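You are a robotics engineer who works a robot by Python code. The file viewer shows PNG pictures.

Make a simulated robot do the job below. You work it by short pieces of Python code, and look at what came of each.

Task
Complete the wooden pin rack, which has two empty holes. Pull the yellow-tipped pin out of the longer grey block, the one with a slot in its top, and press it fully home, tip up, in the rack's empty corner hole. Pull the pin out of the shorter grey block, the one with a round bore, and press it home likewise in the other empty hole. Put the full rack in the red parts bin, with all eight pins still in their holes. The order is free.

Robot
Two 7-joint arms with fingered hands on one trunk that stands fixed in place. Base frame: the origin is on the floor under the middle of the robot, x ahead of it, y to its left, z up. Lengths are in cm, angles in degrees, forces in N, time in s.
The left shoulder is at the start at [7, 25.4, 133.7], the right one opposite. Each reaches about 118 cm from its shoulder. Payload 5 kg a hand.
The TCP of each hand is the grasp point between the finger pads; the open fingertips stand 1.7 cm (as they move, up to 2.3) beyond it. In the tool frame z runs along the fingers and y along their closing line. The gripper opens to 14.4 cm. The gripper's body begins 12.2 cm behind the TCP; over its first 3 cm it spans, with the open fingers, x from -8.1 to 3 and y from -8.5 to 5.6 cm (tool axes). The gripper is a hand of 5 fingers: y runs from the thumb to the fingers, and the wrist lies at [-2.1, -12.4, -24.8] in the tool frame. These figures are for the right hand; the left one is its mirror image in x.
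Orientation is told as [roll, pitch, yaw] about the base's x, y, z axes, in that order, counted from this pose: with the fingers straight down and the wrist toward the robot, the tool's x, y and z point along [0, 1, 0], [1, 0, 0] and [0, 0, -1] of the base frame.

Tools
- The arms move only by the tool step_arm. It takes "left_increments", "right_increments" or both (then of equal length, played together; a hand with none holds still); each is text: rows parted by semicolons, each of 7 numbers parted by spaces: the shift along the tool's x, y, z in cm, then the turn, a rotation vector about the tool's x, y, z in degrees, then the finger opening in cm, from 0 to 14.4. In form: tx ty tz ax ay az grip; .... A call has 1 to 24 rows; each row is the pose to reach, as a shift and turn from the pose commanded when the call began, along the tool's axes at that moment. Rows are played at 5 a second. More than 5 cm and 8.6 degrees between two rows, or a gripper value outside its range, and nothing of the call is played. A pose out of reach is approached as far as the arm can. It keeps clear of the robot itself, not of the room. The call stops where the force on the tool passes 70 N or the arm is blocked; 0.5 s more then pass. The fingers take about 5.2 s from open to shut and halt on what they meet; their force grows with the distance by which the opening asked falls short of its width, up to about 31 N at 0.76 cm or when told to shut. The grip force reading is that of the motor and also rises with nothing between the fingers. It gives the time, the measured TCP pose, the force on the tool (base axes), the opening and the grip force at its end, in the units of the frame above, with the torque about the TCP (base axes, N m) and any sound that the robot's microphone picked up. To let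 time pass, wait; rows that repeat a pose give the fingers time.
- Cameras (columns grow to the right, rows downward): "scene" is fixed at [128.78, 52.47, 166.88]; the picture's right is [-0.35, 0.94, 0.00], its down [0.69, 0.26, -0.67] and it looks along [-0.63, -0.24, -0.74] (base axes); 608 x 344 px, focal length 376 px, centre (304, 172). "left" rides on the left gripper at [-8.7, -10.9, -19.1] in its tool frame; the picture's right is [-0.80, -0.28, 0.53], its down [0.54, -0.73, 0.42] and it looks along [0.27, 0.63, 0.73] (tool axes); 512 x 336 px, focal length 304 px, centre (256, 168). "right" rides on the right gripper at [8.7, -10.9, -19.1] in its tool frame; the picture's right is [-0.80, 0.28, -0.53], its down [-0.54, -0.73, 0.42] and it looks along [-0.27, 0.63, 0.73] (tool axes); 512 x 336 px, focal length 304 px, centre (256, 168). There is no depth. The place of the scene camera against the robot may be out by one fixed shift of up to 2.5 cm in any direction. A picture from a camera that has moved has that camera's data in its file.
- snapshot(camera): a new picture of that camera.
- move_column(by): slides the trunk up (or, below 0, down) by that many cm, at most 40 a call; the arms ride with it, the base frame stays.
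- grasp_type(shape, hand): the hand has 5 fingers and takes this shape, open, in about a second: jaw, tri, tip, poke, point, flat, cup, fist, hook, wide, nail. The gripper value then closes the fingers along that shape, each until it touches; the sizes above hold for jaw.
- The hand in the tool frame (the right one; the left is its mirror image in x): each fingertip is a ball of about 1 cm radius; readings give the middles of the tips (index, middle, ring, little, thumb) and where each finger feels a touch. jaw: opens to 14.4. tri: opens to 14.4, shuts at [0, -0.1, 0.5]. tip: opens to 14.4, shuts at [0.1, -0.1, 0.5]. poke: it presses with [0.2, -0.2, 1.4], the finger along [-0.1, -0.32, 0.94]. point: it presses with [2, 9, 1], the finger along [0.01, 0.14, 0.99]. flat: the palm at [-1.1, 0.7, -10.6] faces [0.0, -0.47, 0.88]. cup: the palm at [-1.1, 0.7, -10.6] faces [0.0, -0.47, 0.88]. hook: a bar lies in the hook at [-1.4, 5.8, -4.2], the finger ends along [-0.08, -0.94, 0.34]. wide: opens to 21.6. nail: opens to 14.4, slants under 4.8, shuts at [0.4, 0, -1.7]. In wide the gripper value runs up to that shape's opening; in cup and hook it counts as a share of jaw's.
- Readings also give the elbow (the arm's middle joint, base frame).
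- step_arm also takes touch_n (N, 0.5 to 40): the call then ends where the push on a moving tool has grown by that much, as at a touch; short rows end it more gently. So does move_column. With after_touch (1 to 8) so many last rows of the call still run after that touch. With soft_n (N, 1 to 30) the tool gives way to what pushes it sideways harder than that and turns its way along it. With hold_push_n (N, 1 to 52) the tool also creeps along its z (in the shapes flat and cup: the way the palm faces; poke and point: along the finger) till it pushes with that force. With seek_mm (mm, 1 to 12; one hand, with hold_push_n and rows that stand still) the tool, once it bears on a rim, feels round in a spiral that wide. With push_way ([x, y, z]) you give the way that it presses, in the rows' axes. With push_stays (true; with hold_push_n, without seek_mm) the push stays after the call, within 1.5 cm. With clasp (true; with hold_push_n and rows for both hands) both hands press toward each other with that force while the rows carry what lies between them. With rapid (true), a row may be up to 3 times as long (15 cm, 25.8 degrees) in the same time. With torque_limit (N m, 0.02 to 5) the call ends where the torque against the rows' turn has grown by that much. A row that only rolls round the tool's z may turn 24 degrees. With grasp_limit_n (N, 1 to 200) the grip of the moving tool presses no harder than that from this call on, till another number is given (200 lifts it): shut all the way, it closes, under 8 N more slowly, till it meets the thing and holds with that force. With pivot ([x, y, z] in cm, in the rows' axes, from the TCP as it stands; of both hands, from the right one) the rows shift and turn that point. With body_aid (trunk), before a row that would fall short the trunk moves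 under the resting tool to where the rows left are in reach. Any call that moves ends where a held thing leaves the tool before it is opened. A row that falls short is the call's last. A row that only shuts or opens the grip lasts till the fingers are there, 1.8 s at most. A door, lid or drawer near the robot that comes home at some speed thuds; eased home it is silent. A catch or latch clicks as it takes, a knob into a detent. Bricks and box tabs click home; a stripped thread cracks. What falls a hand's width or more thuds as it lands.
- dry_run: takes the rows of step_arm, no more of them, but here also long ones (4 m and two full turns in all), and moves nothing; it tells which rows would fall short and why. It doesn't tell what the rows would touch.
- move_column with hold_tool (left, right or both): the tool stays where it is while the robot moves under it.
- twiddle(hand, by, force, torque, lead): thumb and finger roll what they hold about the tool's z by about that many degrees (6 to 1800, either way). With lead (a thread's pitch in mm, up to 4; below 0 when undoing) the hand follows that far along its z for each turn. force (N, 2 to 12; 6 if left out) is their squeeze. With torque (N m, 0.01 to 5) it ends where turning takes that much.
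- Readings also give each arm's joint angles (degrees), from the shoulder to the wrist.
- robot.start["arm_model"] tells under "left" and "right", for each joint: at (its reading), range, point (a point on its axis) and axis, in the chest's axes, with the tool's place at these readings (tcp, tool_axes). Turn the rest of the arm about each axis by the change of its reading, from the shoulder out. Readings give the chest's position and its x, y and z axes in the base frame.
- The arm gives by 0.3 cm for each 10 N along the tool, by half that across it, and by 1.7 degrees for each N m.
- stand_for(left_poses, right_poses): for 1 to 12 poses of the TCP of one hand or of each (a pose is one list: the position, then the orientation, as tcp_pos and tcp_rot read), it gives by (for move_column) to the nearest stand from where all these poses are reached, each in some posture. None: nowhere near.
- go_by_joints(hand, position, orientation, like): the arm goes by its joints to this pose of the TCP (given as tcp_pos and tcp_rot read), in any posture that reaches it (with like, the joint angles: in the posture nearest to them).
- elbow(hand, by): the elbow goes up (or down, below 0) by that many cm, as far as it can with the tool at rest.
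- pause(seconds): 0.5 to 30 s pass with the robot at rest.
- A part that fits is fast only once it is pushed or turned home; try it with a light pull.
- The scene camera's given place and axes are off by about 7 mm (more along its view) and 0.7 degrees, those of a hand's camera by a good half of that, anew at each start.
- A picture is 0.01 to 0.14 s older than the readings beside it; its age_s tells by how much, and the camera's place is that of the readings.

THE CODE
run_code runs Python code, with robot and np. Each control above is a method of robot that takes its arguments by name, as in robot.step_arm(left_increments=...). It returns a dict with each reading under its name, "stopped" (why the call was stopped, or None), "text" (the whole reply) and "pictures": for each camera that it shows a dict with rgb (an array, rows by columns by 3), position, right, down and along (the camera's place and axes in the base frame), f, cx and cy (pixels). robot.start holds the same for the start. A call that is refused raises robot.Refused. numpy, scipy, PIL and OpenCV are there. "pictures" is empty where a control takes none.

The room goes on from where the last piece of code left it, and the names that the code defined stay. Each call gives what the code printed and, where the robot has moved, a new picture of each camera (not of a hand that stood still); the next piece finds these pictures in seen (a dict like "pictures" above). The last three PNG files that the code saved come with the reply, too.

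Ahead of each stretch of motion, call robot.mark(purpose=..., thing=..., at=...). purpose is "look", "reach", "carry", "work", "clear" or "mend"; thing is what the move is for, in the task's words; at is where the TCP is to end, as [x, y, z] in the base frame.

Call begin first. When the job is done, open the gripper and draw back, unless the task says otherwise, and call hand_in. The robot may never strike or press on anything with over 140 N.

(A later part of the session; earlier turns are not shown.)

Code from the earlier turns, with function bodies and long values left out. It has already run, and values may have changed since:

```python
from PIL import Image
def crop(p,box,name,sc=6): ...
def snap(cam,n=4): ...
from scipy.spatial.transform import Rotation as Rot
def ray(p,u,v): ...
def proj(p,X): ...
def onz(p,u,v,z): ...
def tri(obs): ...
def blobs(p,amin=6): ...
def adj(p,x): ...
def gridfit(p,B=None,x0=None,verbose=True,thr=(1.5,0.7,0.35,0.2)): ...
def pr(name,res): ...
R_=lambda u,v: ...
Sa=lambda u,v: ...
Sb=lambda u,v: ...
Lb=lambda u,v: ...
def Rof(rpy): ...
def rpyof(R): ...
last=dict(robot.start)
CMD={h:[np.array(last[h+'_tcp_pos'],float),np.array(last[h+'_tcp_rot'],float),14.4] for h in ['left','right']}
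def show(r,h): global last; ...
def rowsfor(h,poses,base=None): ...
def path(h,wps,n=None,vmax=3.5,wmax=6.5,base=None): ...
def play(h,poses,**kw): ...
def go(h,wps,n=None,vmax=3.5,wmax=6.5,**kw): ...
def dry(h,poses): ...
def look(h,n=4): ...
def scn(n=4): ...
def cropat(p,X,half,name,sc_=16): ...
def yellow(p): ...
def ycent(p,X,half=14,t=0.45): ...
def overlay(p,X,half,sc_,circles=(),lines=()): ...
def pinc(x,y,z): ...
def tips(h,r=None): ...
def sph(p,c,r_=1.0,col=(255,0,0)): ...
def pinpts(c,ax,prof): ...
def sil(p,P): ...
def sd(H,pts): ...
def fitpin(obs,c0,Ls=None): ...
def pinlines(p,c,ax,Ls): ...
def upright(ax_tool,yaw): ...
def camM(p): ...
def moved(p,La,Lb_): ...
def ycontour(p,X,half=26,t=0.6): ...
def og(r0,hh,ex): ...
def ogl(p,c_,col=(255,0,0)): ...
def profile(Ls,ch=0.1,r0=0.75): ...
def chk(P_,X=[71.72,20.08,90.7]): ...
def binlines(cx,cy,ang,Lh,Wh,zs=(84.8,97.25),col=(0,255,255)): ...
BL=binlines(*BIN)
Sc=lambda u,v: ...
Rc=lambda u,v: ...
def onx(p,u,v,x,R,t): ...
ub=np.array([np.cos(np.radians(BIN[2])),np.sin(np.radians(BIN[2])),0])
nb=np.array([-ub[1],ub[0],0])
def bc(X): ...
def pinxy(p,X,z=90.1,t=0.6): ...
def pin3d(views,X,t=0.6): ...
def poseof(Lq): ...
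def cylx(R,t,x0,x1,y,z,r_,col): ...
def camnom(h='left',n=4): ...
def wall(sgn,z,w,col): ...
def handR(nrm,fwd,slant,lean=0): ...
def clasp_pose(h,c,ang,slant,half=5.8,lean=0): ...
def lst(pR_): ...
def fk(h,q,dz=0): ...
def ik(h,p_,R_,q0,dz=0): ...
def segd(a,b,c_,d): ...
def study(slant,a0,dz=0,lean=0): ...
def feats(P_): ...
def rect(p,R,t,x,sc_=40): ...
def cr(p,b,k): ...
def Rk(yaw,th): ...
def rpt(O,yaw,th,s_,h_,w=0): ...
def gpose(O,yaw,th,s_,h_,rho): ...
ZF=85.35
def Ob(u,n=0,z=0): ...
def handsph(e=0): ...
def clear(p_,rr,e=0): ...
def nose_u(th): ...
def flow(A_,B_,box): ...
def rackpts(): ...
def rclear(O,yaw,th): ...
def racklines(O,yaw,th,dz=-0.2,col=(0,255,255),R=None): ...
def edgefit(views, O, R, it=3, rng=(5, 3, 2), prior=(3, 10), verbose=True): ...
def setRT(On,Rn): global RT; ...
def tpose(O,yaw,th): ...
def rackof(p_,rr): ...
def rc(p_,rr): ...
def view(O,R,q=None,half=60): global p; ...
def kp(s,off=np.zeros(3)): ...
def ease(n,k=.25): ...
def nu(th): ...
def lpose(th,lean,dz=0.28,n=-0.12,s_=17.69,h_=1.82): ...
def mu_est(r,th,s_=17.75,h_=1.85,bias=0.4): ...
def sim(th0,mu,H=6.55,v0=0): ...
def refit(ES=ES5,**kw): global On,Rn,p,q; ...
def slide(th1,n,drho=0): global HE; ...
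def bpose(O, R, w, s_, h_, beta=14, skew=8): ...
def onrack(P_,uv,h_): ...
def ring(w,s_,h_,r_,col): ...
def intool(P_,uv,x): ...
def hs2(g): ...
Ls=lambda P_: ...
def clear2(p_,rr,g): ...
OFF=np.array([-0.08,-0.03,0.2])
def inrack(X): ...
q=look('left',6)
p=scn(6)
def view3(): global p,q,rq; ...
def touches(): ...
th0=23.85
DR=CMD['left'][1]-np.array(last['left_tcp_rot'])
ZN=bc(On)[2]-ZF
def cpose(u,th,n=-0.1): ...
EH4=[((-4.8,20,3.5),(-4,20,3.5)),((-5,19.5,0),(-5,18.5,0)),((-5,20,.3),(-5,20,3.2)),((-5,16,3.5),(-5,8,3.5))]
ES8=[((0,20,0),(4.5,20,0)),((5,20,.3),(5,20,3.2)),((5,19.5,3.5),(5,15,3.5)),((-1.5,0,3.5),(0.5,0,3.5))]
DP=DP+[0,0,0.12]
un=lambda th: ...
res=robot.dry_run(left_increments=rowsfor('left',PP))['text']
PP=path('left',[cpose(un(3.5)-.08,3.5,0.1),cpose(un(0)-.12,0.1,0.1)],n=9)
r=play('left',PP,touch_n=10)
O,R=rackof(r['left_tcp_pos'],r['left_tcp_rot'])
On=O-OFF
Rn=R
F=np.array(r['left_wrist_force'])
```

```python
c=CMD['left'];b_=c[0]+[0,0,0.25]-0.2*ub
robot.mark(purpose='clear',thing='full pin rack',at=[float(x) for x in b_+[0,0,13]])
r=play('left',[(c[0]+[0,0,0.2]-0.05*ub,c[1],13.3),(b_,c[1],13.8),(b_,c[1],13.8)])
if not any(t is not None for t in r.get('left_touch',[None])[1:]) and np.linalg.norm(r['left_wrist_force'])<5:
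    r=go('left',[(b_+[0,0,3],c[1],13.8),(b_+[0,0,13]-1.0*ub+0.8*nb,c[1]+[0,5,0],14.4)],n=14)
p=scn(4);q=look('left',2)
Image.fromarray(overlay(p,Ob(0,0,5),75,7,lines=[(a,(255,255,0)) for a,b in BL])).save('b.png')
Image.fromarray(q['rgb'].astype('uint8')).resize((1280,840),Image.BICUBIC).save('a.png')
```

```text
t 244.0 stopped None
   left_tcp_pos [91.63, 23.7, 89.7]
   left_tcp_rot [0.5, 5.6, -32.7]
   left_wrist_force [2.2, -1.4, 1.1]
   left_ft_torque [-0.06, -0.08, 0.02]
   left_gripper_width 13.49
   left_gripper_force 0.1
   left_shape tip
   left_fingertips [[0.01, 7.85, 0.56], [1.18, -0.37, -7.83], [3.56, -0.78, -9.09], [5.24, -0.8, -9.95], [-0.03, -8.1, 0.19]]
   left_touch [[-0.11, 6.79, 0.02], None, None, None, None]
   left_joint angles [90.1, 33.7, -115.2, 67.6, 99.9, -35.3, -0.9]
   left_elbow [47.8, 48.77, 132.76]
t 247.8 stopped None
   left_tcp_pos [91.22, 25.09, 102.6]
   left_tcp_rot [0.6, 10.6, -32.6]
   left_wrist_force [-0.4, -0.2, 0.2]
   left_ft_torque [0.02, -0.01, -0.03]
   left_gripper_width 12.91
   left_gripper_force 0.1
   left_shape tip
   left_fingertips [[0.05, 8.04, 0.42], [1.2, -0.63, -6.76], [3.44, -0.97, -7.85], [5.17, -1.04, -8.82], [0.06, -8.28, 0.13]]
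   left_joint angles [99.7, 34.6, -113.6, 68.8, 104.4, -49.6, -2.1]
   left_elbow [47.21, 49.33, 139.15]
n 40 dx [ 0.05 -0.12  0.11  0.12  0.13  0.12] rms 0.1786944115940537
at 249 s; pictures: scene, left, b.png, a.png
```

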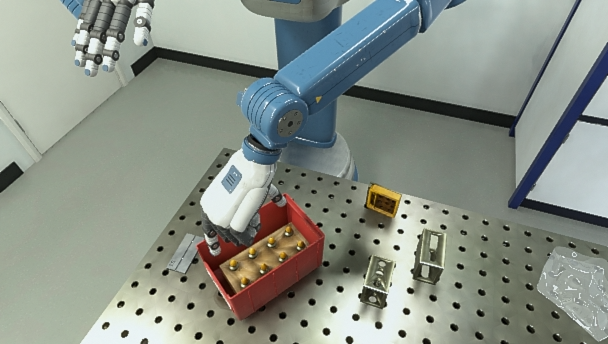

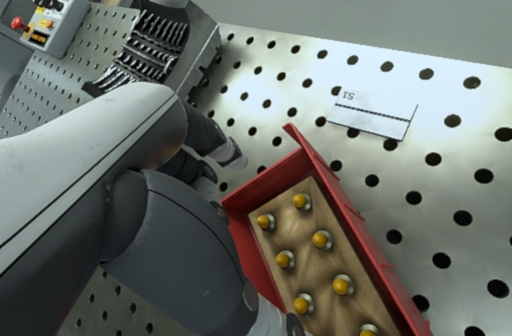

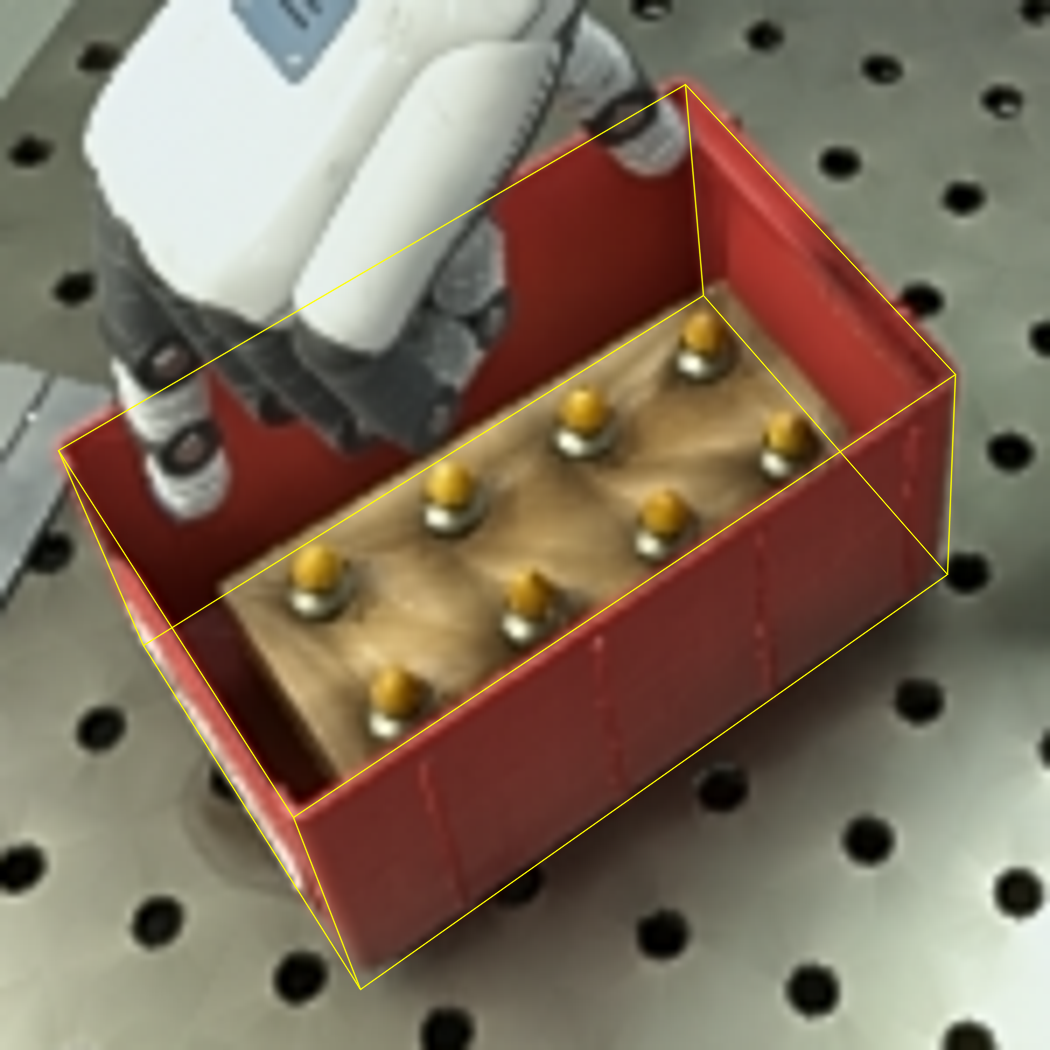

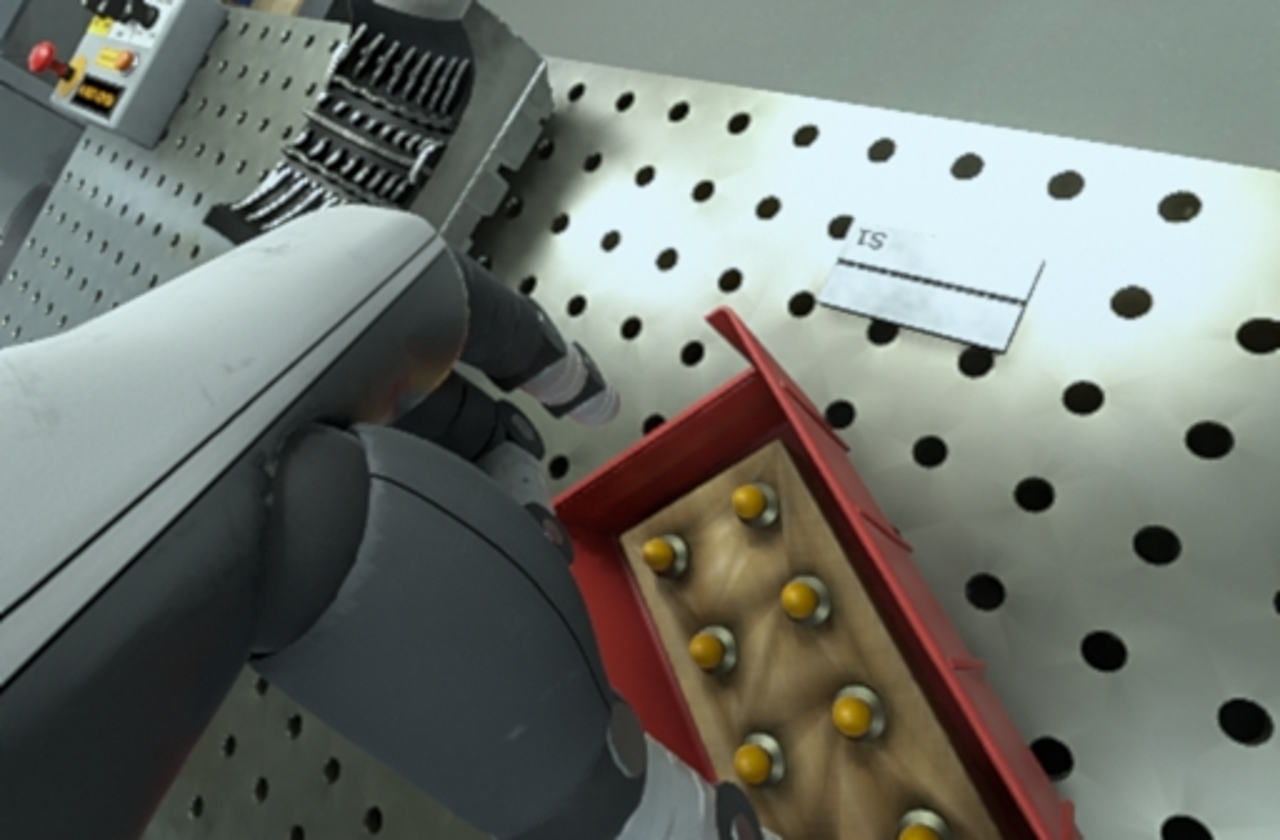

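```python
E=(np.array([77.,31,113]),np.array([0.,8,-25]),14.4)
PP=path('left',[E],n=13)
res=robot.dry_run(left_increments=rowsfor('left',PP))['text'];print(res)
if 'every row is in reach' in res:
    robot.mark(purpose='clear',thing='red parts bin with the full rack',at=[77.,31.,113.])
    r=play('left',PP)
p=scn(4);q=look('left',4)
Image.fromarray(overlay(q,Ob(0,0,5),100,5)).save('a.png')
s0=robot.start['pictures']['scene']['rgb'].astype('uint8')
Image.fromarray(np.vstack([s0[120:],p['rgb'].astype('uint8')[120:]])).resize((1216,896),Image.BICUBIC).save('b.png')
```

```text
every row is in reach
left fingertips at the last pose, as now bent (base frame): [[84.2, 27.5, 111.5], [77.8, 31.8, 119.8], [78.6, 33.9, 121.1], [79.3, 35.5, 122.0], [69.5, 34.4, 114.1]]
t 253.8 stopped None
   left_tcp_pos [76.91, 30.86, 113.06]
   left_tcp_rot [0.2, 8.3, -25.0]
   left_wrist_force [0.1, 0.4, 0.1]
   left_ft_torque [0.0, 0.02, 0.01]
   left_gripper_width 12.91
   left_gripper_force 0.0
   left_shape tip
   left_fingertips [[0.05, 8.04, 0.42], [1.2, -0.63, -6.76], [3.44, -0.97, -7.85], [5.17, -1.04, -8.82], [0.06, -8.28, 0.13]]
   left_joint angles [117.0, 54.2, -119.2, 100.0, 94.3, -53.3, 19.5]
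   left_elbow [34.61, 61.37, 146.07]
n 68 dx [ 0.13 -0.04  0.22  0.03  0.14  0.06] rms 0.1250337112244183
at 255 s; pictures: scene, left, a.png, b.png
```

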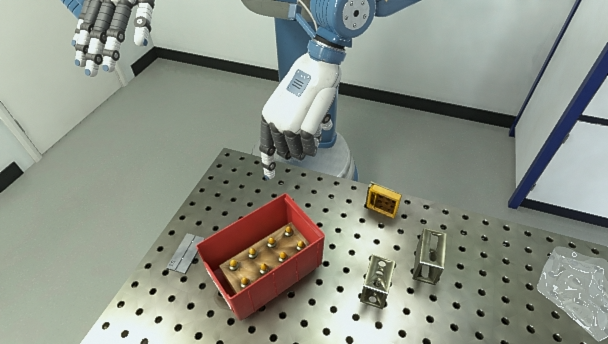

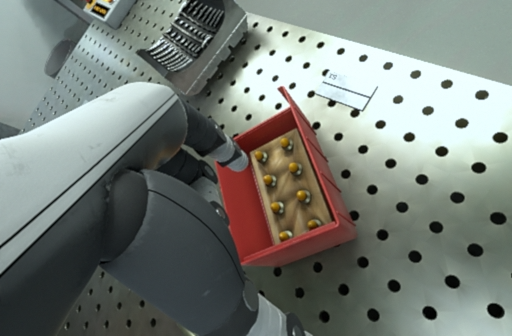

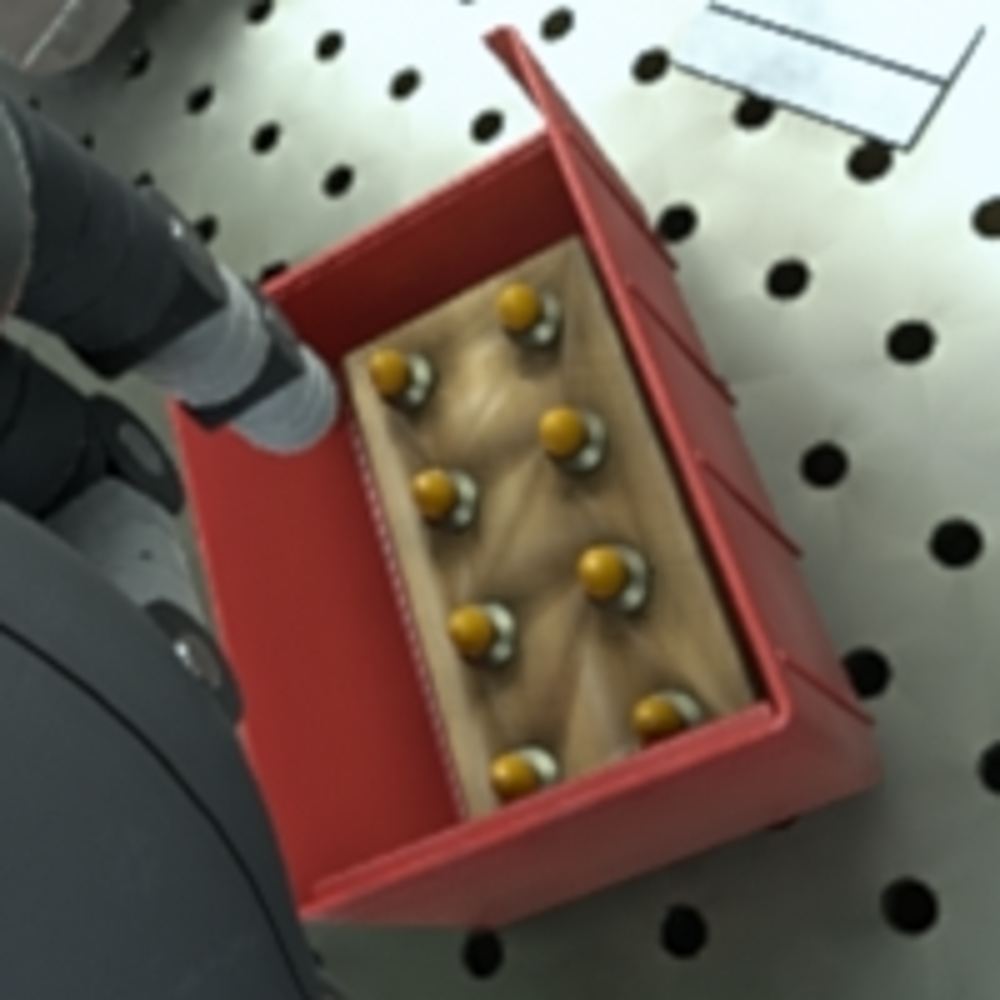

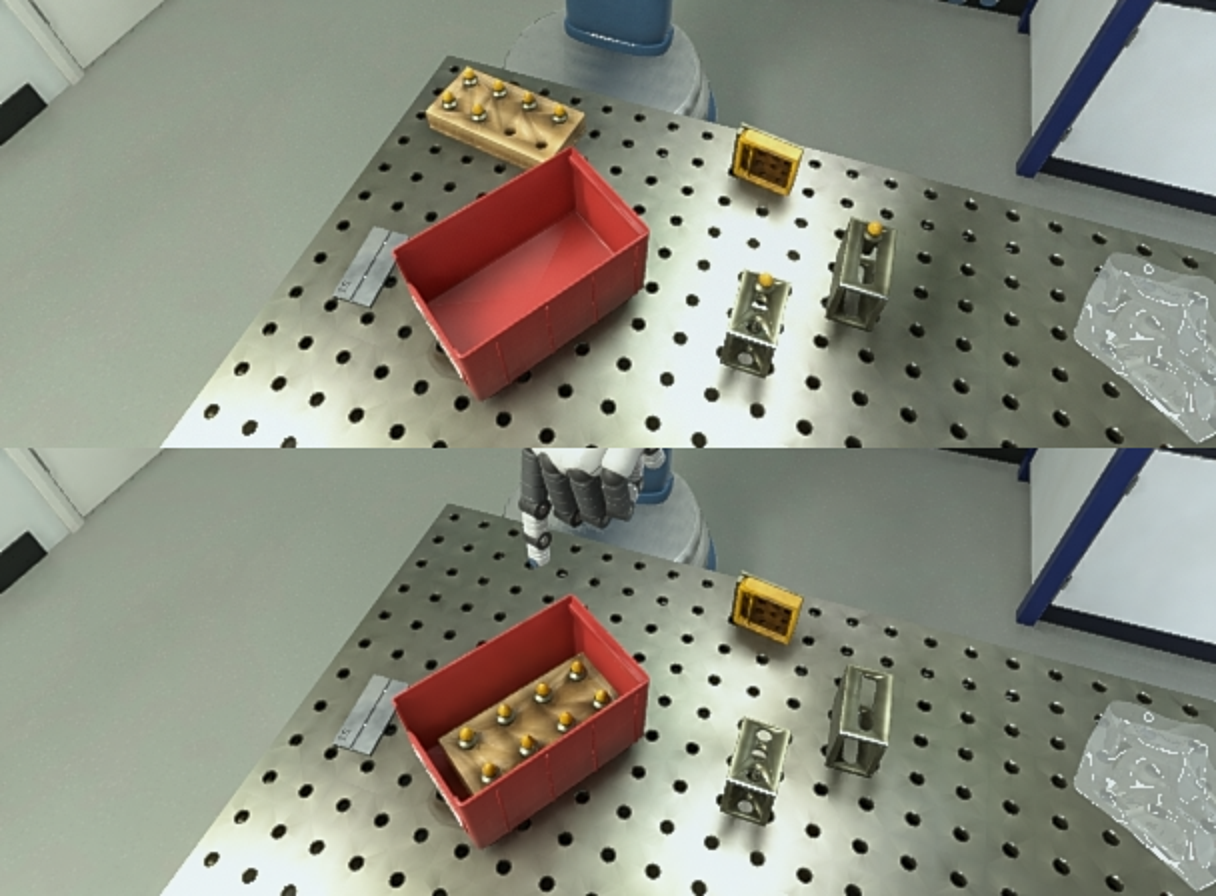

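```python
p=scn(4);q=look('left',4)
for s_ in (2.5,7.5,12.5,17.5):
    for w in (-2.5,2.5):
        X=Ob(-10.85+s_,w-0.1,5.4)
        Y,e=tri([ycent(p,X,half=7,t=0.66),ycent(q,X,half=10,t=0.66)]);print(s_,w,bc(Y).round(2),np.abs(e).max().round(2))
```

```text
n 67 dx [ 0.12 -0.04  0.21  0.03  0.13  0.06] rms 0.12687943052939885
2.5 -2.5 [-8.48 -2.62 90.42] 0.23
2.5 2.5 [-8.43  2.41 90.3 ] 0.38
7.5 -2.5 [-3.67 -2.46 90.38] 0.02
7.5 2.5 [-3.56  2.29 90.46] 0.04
12.5 -2.5 [ 1.36 -2.69 90.38] 0.39
12.5 2.5 [ 1.41  2.07 90.5 ] 0.18
17.5 -2.5 [ 6.29 -2.79 90.46] 0.35
17.5 2.5 [ 6.46  2.37 90.5 ] 0.21
at 258 s; pictures: none, as the robot has not moved
```

Request:
hand_in()

```text
Handed in.
```

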